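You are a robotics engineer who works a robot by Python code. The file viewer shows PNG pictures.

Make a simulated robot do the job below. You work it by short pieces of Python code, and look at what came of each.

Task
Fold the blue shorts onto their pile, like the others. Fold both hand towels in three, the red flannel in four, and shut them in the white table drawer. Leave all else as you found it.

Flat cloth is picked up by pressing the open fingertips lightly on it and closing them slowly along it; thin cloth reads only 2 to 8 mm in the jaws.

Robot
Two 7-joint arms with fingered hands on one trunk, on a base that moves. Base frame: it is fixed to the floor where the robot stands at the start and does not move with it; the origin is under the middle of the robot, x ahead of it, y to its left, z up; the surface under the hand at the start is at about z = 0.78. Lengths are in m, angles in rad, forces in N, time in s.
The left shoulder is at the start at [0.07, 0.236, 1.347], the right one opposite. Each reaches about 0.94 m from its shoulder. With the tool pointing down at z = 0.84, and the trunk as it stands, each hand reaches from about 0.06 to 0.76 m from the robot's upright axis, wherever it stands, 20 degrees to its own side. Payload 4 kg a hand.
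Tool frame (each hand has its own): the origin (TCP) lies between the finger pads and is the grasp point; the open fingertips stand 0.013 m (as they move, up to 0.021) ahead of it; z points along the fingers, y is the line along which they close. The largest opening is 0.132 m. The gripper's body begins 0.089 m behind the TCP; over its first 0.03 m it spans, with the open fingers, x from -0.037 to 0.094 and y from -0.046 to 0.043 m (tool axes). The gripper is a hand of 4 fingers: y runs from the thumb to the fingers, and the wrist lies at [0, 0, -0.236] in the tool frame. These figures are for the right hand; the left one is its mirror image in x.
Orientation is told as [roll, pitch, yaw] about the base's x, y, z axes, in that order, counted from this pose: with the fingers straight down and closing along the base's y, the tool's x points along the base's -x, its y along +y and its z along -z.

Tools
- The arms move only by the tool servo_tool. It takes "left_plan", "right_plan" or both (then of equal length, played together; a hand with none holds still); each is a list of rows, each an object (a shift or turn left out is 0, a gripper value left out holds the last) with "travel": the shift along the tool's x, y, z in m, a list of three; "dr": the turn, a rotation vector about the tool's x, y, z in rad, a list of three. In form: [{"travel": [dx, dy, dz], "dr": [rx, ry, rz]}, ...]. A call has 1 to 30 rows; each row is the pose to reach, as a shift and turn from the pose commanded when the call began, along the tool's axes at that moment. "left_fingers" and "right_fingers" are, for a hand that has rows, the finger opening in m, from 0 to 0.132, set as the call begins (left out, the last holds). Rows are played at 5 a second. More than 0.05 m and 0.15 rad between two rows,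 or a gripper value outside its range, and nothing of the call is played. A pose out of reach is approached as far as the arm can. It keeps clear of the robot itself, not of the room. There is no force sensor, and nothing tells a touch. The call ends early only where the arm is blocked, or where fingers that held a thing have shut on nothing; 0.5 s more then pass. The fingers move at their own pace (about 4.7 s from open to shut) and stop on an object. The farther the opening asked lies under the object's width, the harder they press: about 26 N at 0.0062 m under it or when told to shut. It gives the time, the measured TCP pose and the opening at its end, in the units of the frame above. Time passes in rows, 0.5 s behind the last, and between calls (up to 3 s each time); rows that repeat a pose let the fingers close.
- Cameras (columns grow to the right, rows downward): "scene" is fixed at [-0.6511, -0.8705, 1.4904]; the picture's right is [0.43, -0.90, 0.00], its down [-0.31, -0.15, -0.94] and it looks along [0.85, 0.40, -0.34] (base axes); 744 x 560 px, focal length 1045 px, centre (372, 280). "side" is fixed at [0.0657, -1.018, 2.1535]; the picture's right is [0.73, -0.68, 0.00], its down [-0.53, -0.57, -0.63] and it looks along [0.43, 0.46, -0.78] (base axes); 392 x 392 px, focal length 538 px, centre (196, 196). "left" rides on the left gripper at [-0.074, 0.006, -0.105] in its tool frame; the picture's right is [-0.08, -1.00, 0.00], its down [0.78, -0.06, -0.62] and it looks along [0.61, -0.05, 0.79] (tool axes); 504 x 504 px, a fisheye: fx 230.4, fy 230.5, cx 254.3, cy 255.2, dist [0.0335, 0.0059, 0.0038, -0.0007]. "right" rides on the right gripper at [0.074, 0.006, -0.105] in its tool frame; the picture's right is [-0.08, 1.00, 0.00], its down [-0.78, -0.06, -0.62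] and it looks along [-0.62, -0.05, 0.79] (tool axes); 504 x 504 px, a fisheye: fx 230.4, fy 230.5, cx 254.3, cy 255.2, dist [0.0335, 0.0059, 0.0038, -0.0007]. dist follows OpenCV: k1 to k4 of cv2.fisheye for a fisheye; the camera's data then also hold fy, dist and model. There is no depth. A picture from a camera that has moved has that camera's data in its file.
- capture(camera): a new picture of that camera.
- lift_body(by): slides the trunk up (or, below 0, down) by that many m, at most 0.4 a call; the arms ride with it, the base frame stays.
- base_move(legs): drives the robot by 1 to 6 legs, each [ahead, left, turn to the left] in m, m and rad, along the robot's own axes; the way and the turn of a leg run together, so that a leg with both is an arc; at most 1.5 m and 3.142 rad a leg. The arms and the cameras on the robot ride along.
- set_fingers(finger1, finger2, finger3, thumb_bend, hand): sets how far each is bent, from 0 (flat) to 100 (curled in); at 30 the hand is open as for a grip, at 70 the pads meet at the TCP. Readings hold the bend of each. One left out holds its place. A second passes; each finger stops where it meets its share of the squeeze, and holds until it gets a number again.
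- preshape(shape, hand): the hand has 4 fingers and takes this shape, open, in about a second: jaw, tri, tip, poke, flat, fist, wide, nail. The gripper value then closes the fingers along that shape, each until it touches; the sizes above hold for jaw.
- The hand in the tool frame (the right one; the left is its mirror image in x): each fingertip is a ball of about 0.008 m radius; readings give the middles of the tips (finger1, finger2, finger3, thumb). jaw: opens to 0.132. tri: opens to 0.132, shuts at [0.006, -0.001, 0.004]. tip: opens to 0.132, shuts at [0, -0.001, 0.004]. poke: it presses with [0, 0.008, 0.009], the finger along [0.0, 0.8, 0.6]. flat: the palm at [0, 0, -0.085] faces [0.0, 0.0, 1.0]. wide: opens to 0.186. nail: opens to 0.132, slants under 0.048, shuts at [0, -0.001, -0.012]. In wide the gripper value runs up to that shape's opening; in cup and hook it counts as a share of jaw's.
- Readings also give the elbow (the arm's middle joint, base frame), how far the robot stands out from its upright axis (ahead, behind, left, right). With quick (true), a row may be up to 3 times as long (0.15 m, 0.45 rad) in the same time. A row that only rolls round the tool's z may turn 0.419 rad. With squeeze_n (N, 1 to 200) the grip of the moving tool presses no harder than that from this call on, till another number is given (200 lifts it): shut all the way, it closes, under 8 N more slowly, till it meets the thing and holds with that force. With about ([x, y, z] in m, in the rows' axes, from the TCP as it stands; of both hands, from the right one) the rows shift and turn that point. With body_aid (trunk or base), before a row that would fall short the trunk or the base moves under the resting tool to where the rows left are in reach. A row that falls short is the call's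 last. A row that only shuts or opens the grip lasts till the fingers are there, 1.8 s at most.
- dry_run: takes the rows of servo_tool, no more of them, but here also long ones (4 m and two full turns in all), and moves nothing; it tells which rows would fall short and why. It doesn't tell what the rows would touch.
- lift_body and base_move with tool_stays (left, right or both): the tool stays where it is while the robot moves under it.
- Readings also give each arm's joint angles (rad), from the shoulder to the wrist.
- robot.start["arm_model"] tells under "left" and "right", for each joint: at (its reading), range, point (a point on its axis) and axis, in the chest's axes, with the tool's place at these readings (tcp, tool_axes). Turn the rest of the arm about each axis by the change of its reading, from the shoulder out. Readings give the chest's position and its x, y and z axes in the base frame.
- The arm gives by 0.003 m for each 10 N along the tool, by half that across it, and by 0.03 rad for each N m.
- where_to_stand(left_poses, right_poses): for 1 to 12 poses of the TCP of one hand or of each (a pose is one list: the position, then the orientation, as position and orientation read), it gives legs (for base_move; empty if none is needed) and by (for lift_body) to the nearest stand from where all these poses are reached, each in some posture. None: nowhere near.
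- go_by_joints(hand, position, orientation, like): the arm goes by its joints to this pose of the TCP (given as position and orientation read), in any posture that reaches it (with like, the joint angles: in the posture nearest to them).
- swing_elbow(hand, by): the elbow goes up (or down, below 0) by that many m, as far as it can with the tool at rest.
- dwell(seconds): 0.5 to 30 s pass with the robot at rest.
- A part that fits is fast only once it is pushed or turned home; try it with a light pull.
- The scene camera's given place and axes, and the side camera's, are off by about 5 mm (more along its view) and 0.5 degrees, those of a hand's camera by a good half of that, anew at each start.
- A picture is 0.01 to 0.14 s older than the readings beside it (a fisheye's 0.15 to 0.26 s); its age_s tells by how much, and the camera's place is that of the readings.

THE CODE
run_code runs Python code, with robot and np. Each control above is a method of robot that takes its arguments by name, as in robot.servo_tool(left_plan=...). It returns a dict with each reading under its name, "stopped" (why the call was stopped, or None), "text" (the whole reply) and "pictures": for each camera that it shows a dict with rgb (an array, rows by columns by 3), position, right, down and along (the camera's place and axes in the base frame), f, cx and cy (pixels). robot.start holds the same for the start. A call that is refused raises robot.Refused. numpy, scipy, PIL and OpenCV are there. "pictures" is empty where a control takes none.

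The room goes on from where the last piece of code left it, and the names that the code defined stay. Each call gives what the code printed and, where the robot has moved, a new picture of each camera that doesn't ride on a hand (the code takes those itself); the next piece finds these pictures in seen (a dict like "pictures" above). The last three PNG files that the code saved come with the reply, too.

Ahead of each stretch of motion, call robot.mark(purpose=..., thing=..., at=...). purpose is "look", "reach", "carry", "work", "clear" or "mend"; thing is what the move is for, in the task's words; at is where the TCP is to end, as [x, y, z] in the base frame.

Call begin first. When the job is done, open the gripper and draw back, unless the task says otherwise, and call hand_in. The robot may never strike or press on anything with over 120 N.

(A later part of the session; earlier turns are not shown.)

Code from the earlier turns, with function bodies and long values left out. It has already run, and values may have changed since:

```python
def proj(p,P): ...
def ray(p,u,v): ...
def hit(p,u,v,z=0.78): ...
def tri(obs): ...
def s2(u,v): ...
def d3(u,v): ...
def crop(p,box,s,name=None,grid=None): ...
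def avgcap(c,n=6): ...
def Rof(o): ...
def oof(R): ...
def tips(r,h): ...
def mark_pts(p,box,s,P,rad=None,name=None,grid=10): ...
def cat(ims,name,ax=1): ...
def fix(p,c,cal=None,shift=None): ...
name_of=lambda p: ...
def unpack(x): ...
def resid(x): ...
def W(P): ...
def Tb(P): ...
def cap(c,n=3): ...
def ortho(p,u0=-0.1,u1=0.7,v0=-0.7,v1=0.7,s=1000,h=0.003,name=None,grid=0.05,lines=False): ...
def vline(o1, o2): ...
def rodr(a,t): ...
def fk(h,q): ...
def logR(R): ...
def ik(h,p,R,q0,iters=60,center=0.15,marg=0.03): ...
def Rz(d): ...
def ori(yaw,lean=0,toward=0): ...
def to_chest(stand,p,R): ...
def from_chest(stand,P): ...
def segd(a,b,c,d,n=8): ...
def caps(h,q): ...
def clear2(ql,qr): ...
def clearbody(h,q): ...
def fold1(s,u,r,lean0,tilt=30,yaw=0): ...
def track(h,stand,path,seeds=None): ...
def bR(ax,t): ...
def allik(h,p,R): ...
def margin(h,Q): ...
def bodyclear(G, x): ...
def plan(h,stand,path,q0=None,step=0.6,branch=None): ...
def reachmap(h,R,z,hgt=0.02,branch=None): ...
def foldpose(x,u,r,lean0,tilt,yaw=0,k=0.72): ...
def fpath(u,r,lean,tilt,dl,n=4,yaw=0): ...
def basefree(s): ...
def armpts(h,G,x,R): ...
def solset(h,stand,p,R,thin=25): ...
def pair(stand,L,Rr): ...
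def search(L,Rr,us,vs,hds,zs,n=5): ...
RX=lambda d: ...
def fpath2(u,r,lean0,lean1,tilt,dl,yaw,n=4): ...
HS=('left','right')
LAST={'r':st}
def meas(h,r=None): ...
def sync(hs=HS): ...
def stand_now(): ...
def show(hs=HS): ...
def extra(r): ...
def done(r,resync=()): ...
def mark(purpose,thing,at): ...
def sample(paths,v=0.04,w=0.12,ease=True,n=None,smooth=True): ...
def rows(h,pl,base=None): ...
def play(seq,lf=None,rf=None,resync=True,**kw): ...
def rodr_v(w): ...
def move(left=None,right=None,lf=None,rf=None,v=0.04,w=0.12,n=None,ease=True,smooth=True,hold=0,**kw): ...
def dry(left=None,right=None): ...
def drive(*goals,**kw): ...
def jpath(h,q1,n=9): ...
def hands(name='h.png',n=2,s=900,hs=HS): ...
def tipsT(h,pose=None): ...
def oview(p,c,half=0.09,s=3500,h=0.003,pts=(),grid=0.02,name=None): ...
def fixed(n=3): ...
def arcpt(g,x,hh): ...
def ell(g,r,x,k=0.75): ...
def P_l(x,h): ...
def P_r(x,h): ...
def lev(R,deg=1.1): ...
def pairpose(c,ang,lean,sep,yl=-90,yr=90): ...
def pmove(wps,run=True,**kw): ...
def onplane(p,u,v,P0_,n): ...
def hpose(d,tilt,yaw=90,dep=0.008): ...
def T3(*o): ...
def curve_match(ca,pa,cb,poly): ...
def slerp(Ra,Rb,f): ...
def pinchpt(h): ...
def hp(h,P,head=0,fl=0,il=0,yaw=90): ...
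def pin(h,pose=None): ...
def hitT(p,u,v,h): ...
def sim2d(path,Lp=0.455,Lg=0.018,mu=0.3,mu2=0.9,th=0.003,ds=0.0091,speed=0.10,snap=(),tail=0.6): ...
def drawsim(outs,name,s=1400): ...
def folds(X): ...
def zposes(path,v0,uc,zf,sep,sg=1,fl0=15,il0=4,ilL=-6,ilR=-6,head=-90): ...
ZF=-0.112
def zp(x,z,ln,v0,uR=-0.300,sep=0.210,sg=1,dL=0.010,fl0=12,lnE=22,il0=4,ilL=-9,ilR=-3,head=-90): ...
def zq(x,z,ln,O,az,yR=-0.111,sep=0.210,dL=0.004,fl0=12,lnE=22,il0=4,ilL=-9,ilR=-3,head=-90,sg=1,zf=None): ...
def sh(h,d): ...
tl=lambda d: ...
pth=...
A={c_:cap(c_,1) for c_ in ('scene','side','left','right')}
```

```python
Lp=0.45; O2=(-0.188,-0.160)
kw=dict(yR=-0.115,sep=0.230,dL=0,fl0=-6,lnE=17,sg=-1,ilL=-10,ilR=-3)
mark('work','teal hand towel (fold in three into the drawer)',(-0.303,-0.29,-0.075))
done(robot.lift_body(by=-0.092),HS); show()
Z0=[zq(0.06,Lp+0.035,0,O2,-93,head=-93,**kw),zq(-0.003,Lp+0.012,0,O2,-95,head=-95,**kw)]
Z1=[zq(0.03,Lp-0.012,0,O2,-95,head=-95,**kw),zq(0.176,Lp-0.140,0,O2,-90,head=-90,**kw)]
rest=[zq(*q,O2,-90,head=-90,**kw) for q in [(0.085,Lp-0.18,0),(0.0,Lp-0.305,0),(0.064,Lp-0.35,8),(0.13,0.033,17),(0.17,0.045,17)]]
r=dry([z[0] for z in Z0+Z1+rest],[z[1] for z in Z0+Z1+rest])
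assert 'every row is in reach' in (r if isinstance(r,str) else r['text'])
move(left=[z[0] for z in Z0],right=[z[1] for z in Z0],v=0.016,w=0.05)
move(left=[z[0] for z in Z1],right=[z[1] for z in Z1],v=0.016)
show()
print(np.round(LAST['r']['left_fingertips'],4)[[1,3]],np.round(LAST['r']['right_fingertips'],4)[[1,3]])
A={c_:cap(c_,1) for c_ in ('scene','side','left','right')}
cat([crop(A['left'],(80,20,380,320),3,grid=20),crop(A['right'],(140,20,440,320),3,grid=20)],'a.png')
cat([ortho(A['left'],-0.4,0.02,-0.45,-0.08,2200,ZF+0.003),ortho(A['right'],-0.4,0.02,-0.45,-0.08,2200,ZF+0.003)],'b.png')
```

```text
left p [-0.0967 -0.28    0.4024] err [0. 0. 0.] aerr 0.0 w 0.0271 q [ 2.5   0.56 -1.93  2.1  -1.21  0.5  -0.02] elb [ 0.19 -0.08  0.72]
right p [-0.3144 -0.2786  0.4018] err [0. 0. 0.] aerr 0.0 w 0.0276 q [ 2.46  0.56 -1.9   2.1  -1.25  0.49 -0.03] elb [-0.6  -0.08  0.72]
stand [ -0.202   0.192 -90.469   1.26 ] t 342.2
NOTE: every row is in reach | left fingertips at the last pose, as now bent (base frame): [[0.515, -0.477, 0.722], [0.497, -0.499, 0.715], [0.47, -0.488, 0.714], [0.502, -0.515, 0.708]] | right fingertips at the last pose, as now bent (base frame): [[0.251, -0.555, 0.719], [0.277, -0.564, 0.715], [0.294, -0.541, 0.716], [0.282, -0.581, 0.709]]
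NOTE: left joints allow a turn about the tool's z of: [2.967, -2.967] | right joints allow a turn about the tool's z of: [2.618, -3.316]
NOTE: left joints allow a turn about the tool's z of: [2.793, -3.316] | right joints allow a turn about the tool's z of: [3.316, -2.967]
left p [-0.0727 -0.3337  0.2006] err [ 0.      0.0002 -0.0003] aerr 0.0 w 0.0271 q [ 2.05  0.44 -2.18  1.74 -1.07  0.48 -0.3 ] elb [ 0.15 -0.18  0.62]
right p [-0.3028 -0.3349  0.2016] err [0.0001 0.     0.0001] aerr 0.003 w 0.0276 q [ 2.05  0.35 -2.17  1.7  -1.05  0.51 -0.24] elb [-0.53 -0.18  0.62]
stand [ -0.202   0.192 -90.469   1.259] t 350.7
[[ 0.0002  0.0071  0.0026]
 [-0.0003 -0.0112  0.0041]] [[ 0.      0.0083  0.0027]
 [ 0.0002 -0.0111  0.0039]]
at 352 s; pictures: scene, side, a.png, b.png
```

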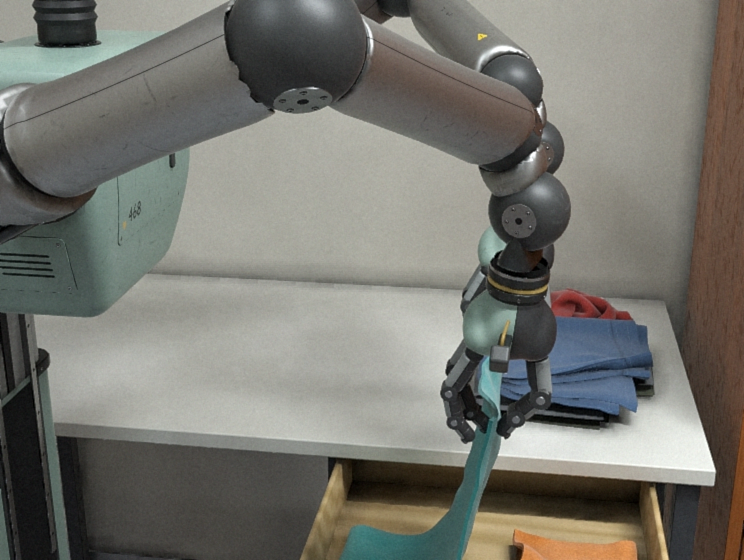

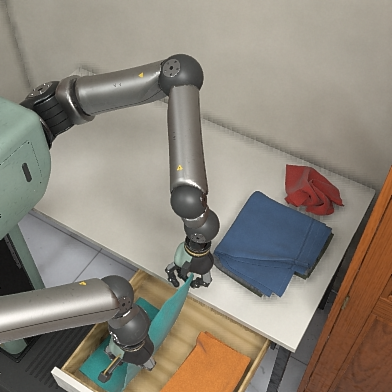

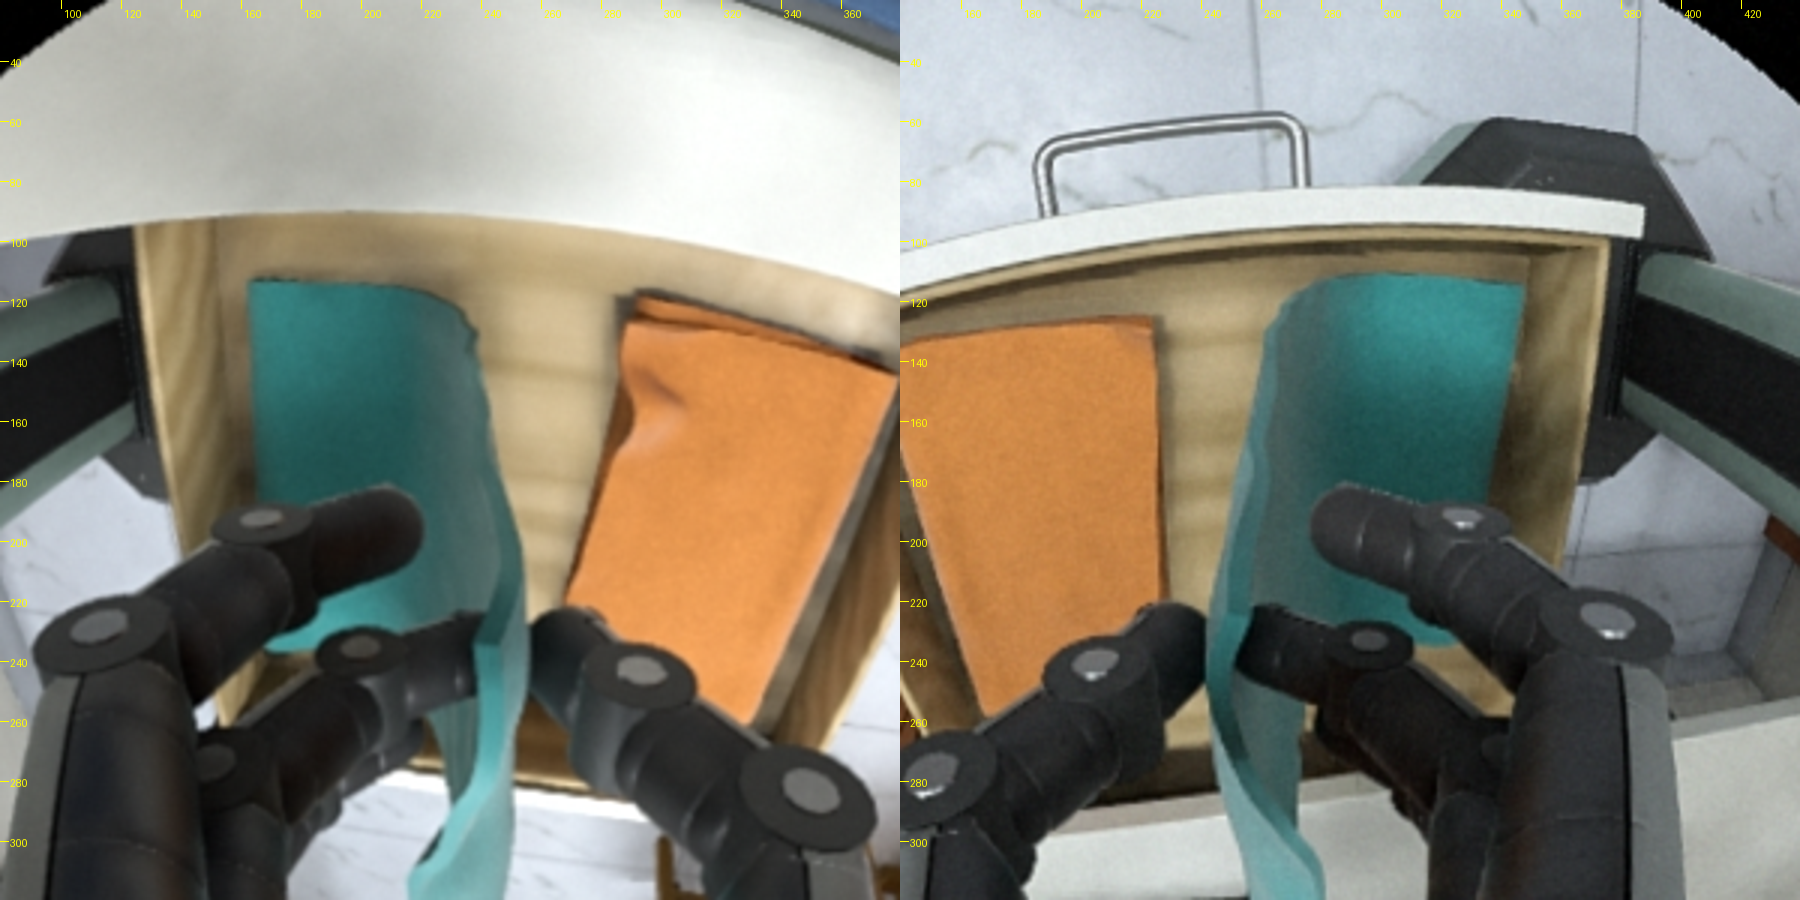

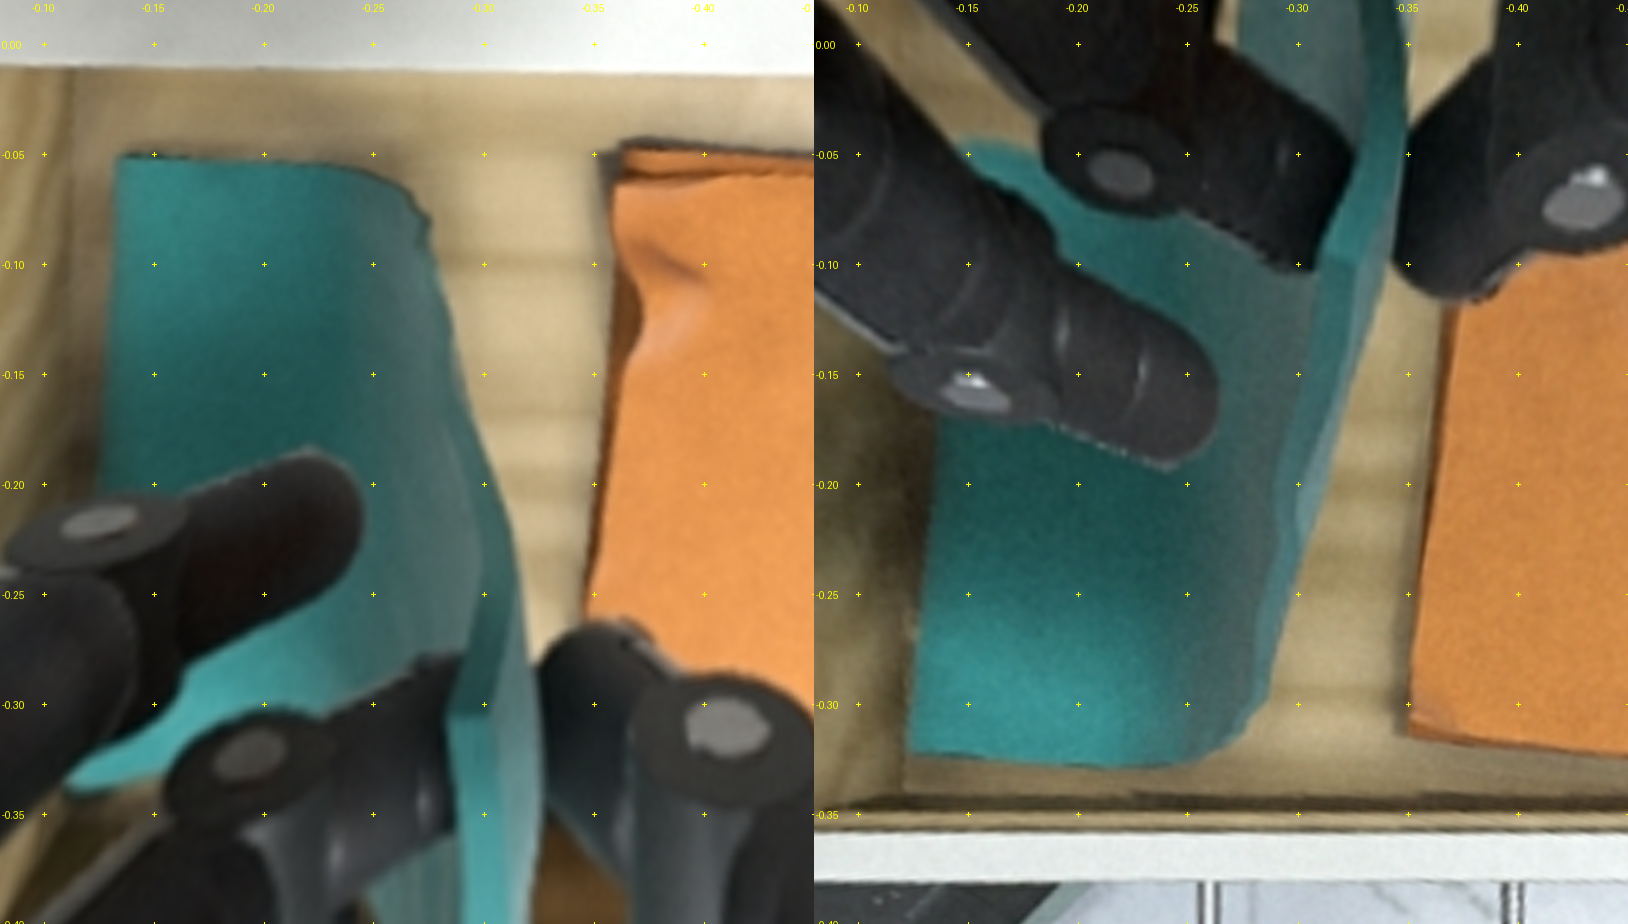

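```python
P=fixed(3)
cat([crop(P['scene'],(300,440,520,560),5,grid=10),crop(P['side'],(60,280,200,392),5,grid=10)],'a.png')
A.update({c_:cap(c_,3) for c_ in ('left','right')})
cat([crop(A['left'],(140,95,250,160),8,grid=10),crop(A['right'],(250,95,365,160),8,grid=10)],'b.png')
A.update(P)
```

```text
at 352 s; pictures: a.png, b.png
```

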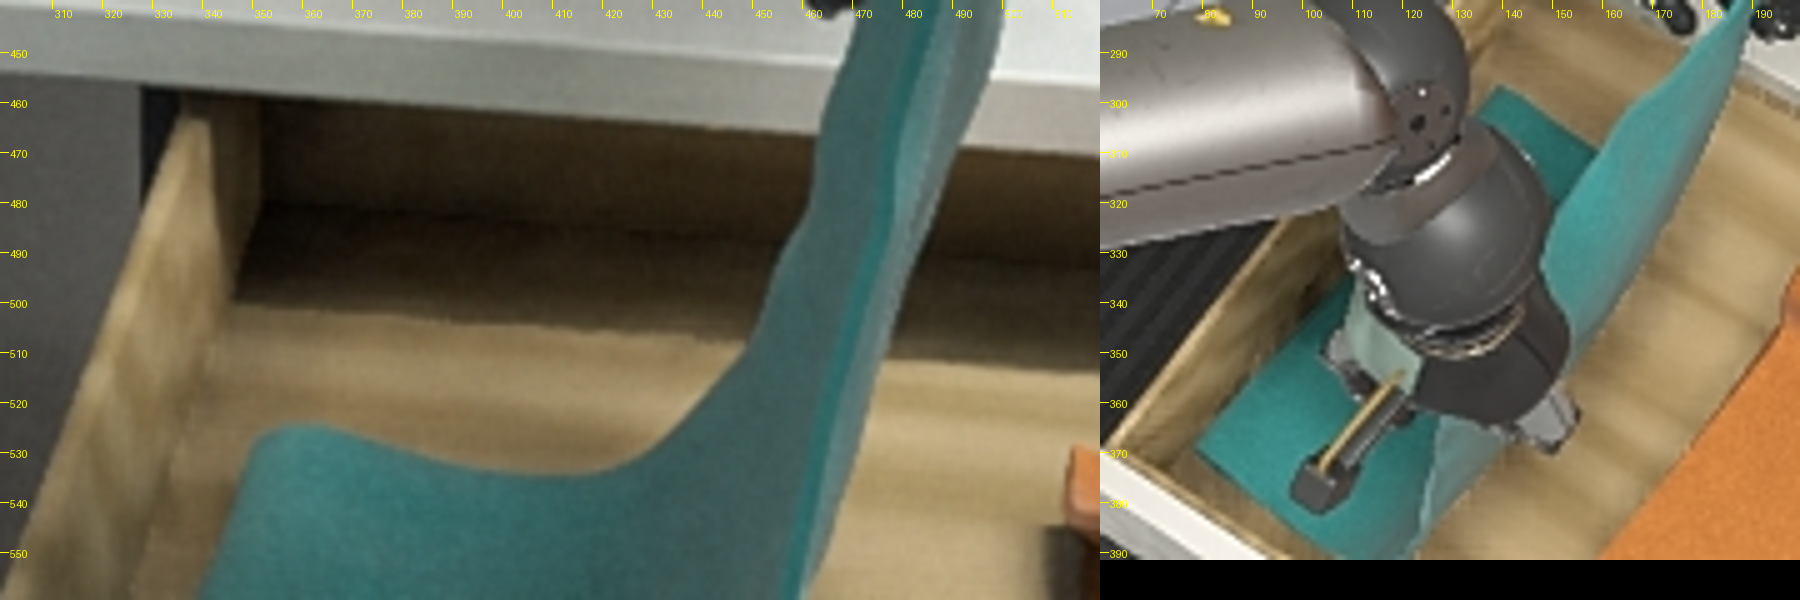

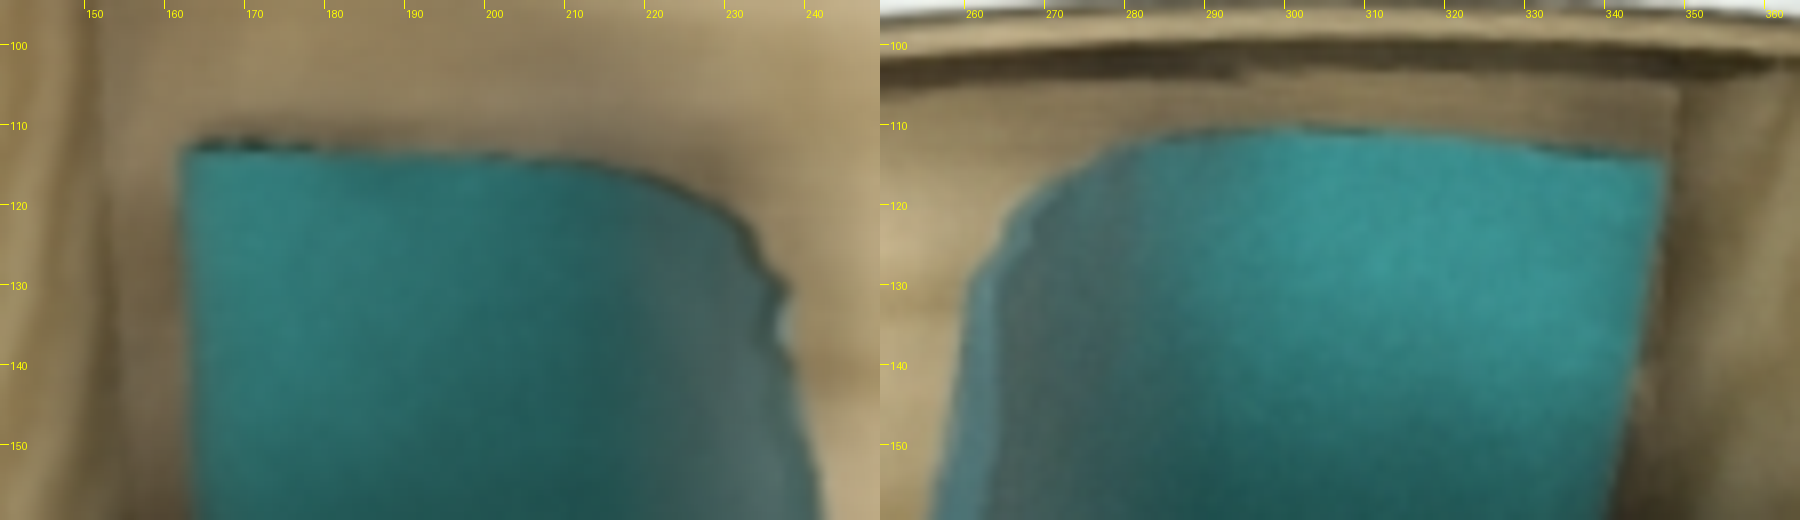

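```python
def onu(p,px,u):
    o=Tb(p['position']); d=Tb(p['position']+ray(p,*px))-o; return o+d*(u-o[0])/d[0]
E=np.array([onu(A['scene'],q,-0.053) for q in [(350,528),(361,524),(380,529),(400,534),(418,534),(432,528),(448,510)]]); print(E.round(3))
print('visible length',np.linalg.norm(np.diff(np.vstack([E,pin('left')]),axis=0),axis=1).sum())
mark('mend','teal hand towel (hem curled under)',(-0.303,-0.17,0.38))
Zb=[zq(0.09,Lp-0.04,0,O2,-92,head=-92,**kw),zq(0.03,Lp+0.025,0,O2,-93,head=-93,**kw),zq(0.008,Lp+0.04,0,O2,-94,head=-94,**kw)]
r=dry([z[0] for z in Zb],[z[1] for z in Zb])
assert 'every row is in reach' in (r if isinstance(r,str) else r['text'])
move(left=[z[0] for z in Zb],right=[z[1] for z in Zb],v=0.018)
show()
robot.dwell(seconds=1.0)
A={c_:cap(c_,1) for c_ in ('scene','side','left','right')}
cat([crop(A['left'],(110,50,300,260),4,grid=20),crop(A['right'],(200,50,390,260),4,grid=20)],'a.png')
cat([crop(A['scene'],(290,380,450,560),5,grid=10),crop(A['side'],(40,240,200,392),6,grid=10)],'b.png')
```

```text
[[-0.053 -0.138 -0.104]
 [-0.053 -0.154 -0.096]
 [-0.053 -0.18  -0.102]
 [-0.053 -0.208 -0.107]
 [-0.053 -0.233 -0.104]
 [-0.053 -0.252 -0.093]
 [-0.053 -0.273 -0.062]]
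visible length 0.424882168256863
NOTE: every row is in reach | left fingertips at the last pose, as now bent (base frame): [[0.472, -0.329, 1.157], [0.453, -0.35, 1.159], [0.427, -0.339, 1.161], [0.457, -0.368, 1.156]] | right fingertips at the last pose, as now bent (base frame): [[0.202, -0.388, 1.157], [0.228, -0.4, 1.159], [0.247, -0.379, 1.159], [0.233, -0.419, 1.156]]
NOTE: left joints allow a turn about the tool's z of: [2.967, -2.967] | right joints allow a turn about the tool's z of: [2.793, -3.316]
left p [-0.0734 -0.1739  0.3813] err [ 0.      0.0001 -0.0001] aerr 0.002 w 0.0271 q [ 2.52  0.64 -1.95  2.22 -1.2   0.83 -0.02] elb [ 0.21 -0.06  0.71]
right p [-0.3036 -0.1593  0.3805] err [-0.0001 -0.0001 -0.0003] aerr 0.001 w 0.0276 q [ 2.44  0.6  -1.82  2.25 -1.19  0.8   0.23] elb [-0.61 -0.08  0.71]
stand [ -0.202   0.192 -90.469   1.26 ] t 355.9
at 358 s; pictures: scene, side, a.png, b.png
```

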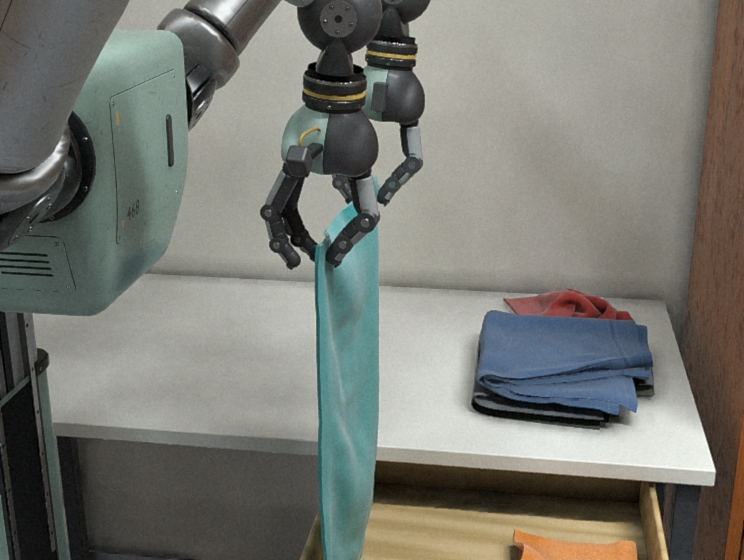

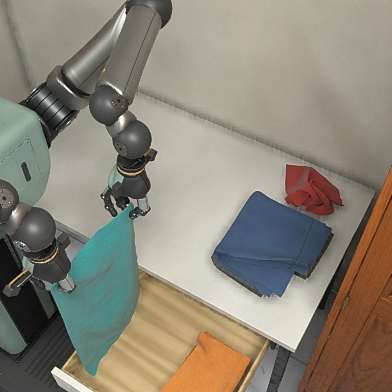

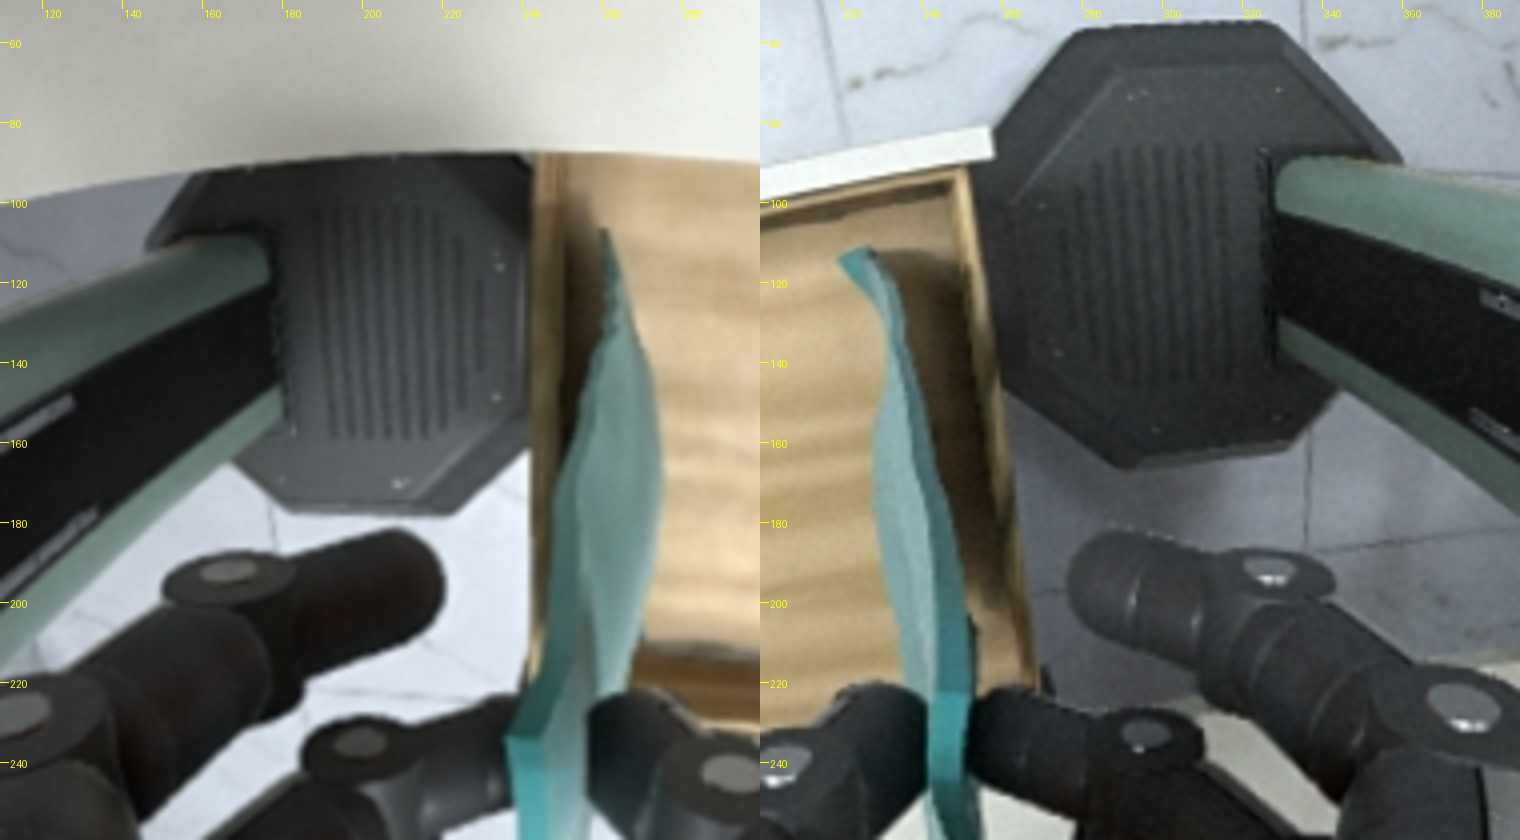

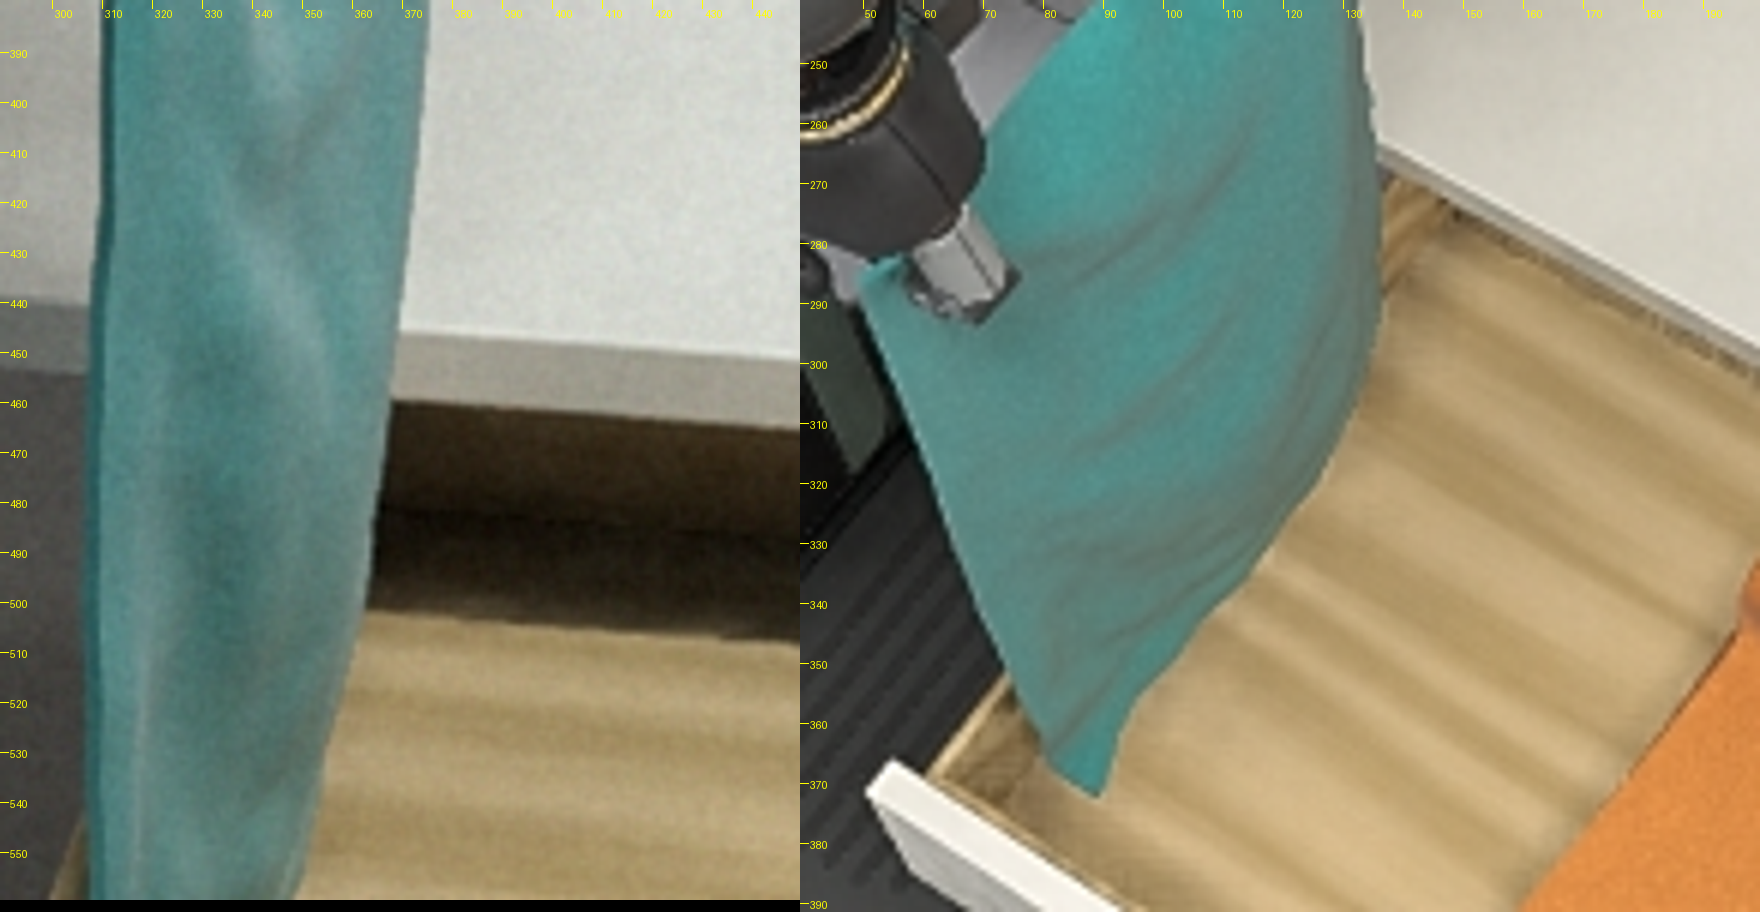

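```python
kw2=dict(kw); kw2['dL']=0.012
mark('work','teal hand towel (fold in three into the drawer)',(-0.303,-0.29,-0.075))
Za=[zq(-0.004,Lp+0.016,0,O2,-94,head=-94,**kw2)]
move(left=[z[0] for z in Za],right=[z[1] for z in Za],n=7,hold=2)
Za=[zq(0.065,Lp-0.003,0,O2,-93,head=-93,**kw2),zq(0.082,Lp-0.025,0,O2,-92,head=-92,**kw2),zq(0.097,Lp-0.05,0,O2,-91,head=-91,**kw)]
move(left=[z[0] for z in Za],right=[z[1] for z in Za],v=0.007)
show()
A={c_:cap(c_,1) for c_ in ('scene','side','left','right')}
cat([crop(A['left'],(130,70,320,260),4,grid=20),crop(A['right'],(180,70,370,260),4,grid=20)],'a.png')
cat([crop(A['scene'],(310,400,490,560),5,grid=10),crop(A['side'],(50,250,210,392),6,grid=10)],'b.png')
```

```text
NOTE: left joints allow a turn about the tool's z of: [3.142, -2.967] | right joints allow a turn about the tool's z of: [2.618, -3.316]
NOTE: left joints allow a turn about the tool's z of: [2.967, -3.142] | right joints allow a turn about the tool's z of: [3.142, -3.142]
left p [-0.0746 -0.2575  0.2917] err [-0.     -0.0001  0.    ] aerr 0.005 w 0.0271 q [ 2.29  0.54 -2.1   2.02 -1.13  0.6  -0.14] elb [ 0.19 -0.13  0.67]
right p [-0.3044 -0.254   0.2912] err [ 0.0001 -0.     -0.0001] aerr 0.002 w 0.0276 q [ 2.25  0.48 -2.03  2.   -1.14  0.59 -0.05] elb [-0.58 -0.14  0.67]
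stand [ -0.202   0.192 -90.469   1.26 ] t 365.3
at 366 s; pictures: scene, side, a.png, b.png
```

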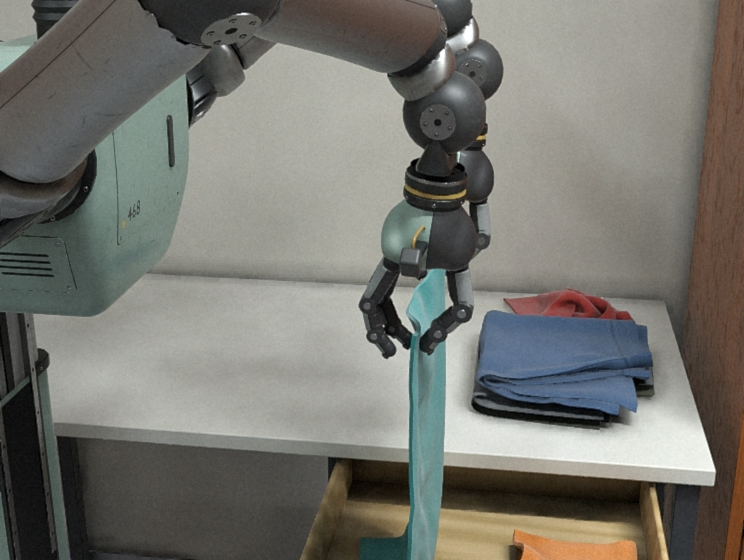

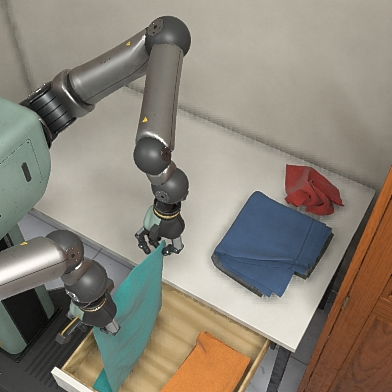

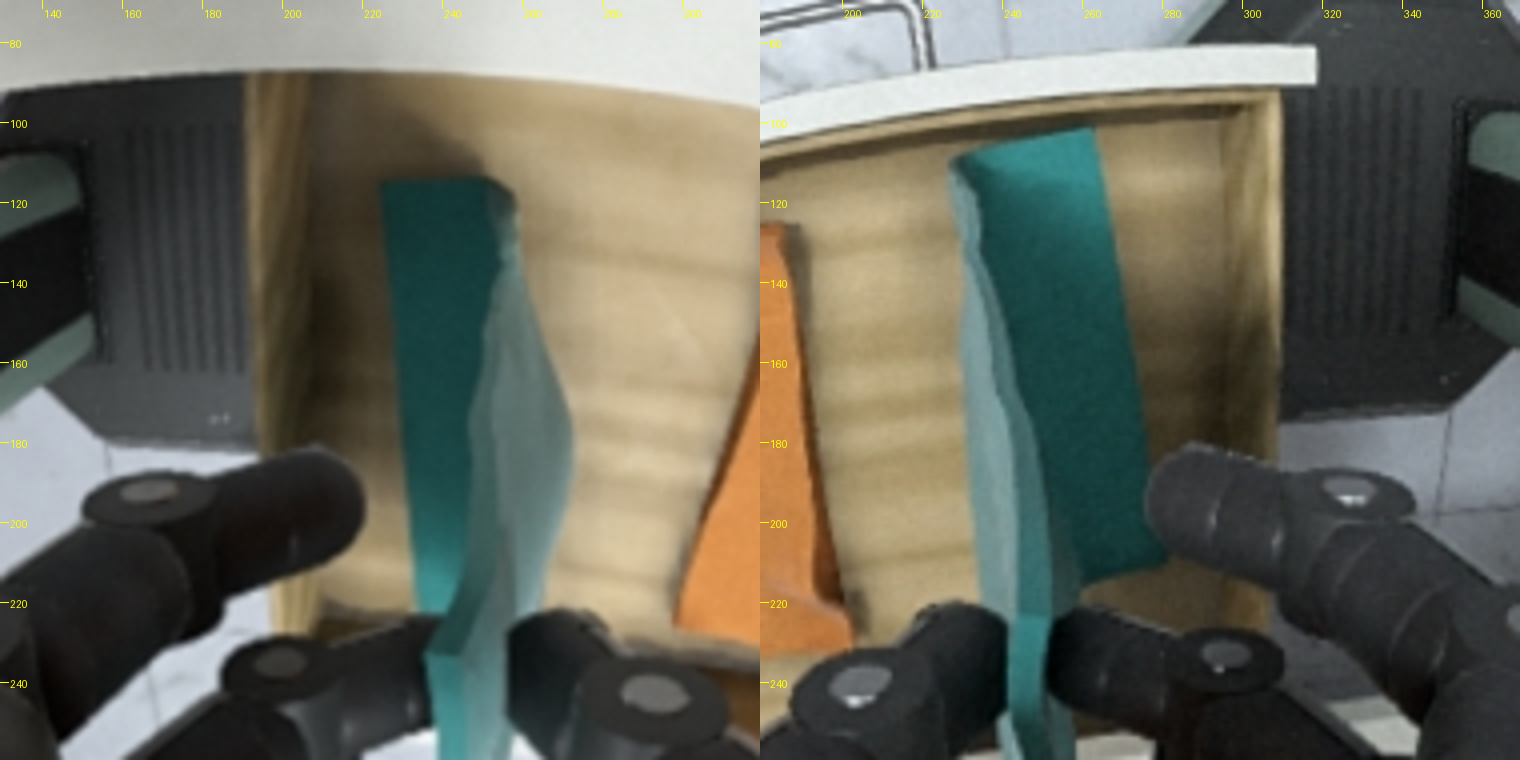

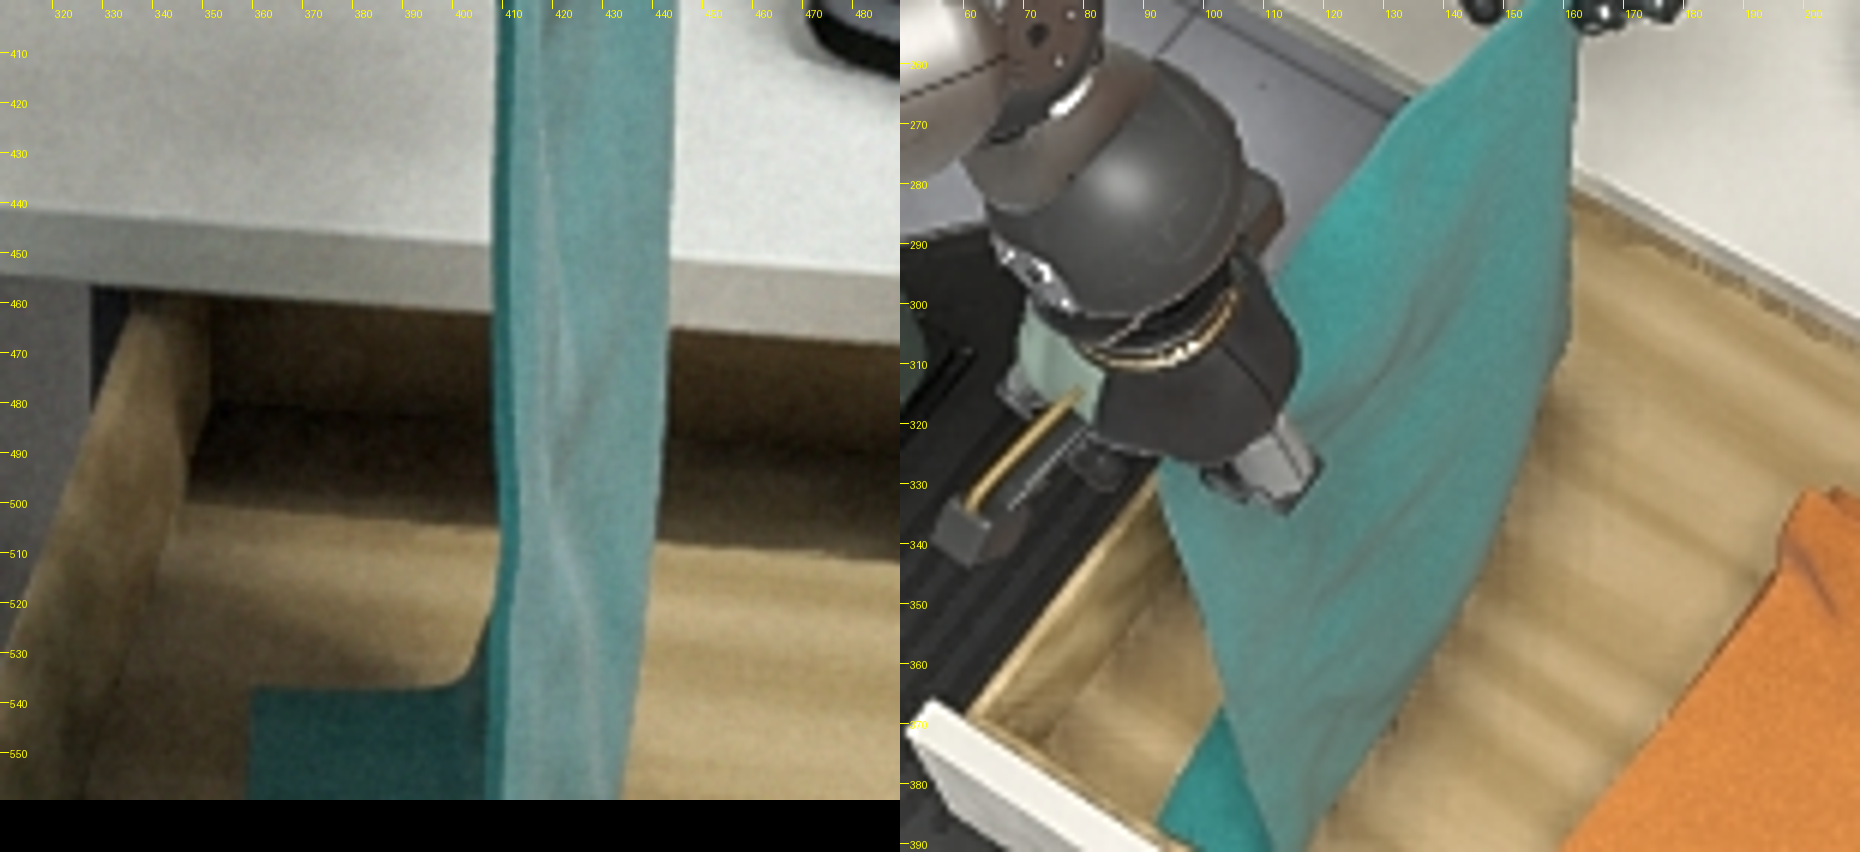

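```python
LB=hitT(A['left'],224,115,ZF+0.003); RB=hitT(A['right'],262,101,ZF+0.005); print(LB,RB,hitT(A['scene'],360,537,ZF+0.003),hitT(A['side'],93,386,ZF+0.005))
print([hitT(A['left'],*q,ZF+0.003) for q in [(228,160),(233,220)]],[hitT(A['right'],*q,ZF+0.003) for q in [(271,150),(281,208)]])
E=np.array([onu(A['scene'],q,LB[0]) for q in [(360,537),(398,537),(403,534),(408,521)]]); print(E.round(3),np.linalg.norm(np.diff(np.vstack([E,pin('left')]),axis=0),axis=1).sum())
outs=[]
for Lg in (0.014,0.018):
    o=sim2d([(-0.015,Lp+0.005,0),(0.045,Lp-0.003,0),(0.062,Lp-0.025,0),(0.077,Lp-0.05,0),(0.174,Lp-0.142,0),(0.135,Lp-0.150,0),(0.085,Lp-0.178,0),(-0.003,Lp-0.298,0),(0.003,Lp-0.311,0),(0.062,Lp-0.348,8),(0.127,0.033,17)],Lp=Lp,Lg=Lg,speed=0.07)
    outs.append(o); print(o[2][-1],folds(o[-1]))
drawsim(outs,'a.png')
```

```text
[-0.067 -0.15  -0.109] [-0.343 -0.188 -0.107] [-0.066 -0.154 -0.109] [-0.337 -0.187 -0.107]
[array([-0.169, -0.16 , -0.109]), array([-0.332, -0.173, -0.109])] [array([-0.232, -0.176, -0.109]), array([-0.077, -0.159, -0.109])]
[[-0.067 -0.155 -0.108]
 [-0.067 -0.207 -0.103]
 [-0.067 -0.214 -0.097]
 [-0.067 -0.22  -0.076]] 0.4498334467758458
[0.0141 0.0014] ('free 0.015', [0.152, -0.003], 'pinch 0.127', 'h 0.013')
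[0.0098 0.0014] ('free 0.010', [0.154, 0.004], 'pinch 0.127', 'h 0.020')
at 366 s; pictures: a.png
```

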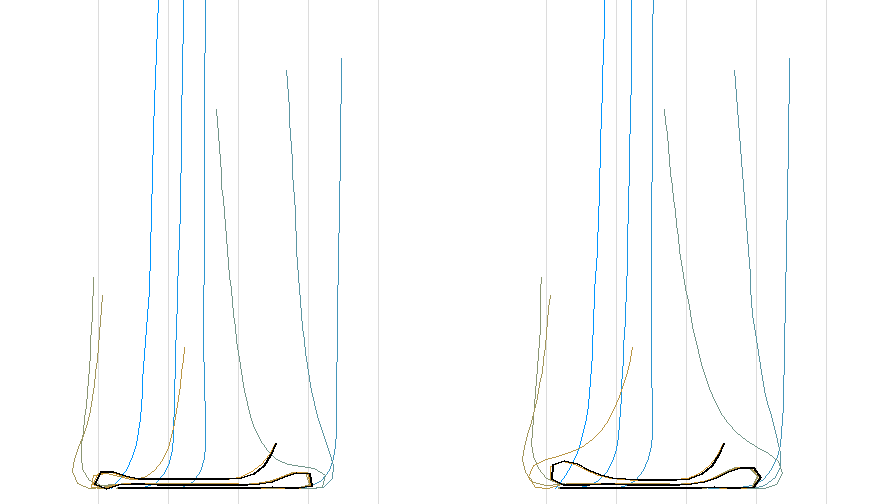

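```python
Za=[zq(0.178,Lp-0.140,0,O2,-90,head=-91,**kw)]
move(left=[z[0] for z in Za],right=[z[1] for z in Za],v=0.014)
show()
A={c_:cap(c_,1) for c_ in ('scene','side','left','right')}
cat([crop(A['left'],(130,80,320,260),4,grid=20),crop(A['right'],(180,80,370,260),4,grid=20)],'a.png')
cat([ortho(A['left'],-0.4,0.02,-0.45,-0.08,2200,ZF+0.003),ortho(A['right'],-0.4,0.02,-0.45,-0.08,2200,ZF+0.003)],'b.png')
```

```text
NOTE: left joints allow a turn about the tool's z of: [2.793, -3.316] | right joints allow a turn about the tool's z of: [3.316, -2.967]
left p [-0.0731 -0.3386  0.2005] err [-0.0001 -0.0001 -0.0003] aerr 0.002 w 0.0271 q [ 2.05  0.43 -2.18  1.72 -1.08  0.49 -0.32] elb [ 0.15 -0.18  0.61]
right p [-0.3033 -0.3348  0.2012] err [-0.0001  0.0001 -0.0001] aerr 0.002 w 0.0276 q [ 2.05  0.35 -2.17  1.7  -1.04  0.5  -0.23] elb [-0.54 -0.18  0.62]
stand [ -0.202   0.192 -90.469   1.259] t 368.3
at 369 s; pictures: scene, side, a.png, b.png
```

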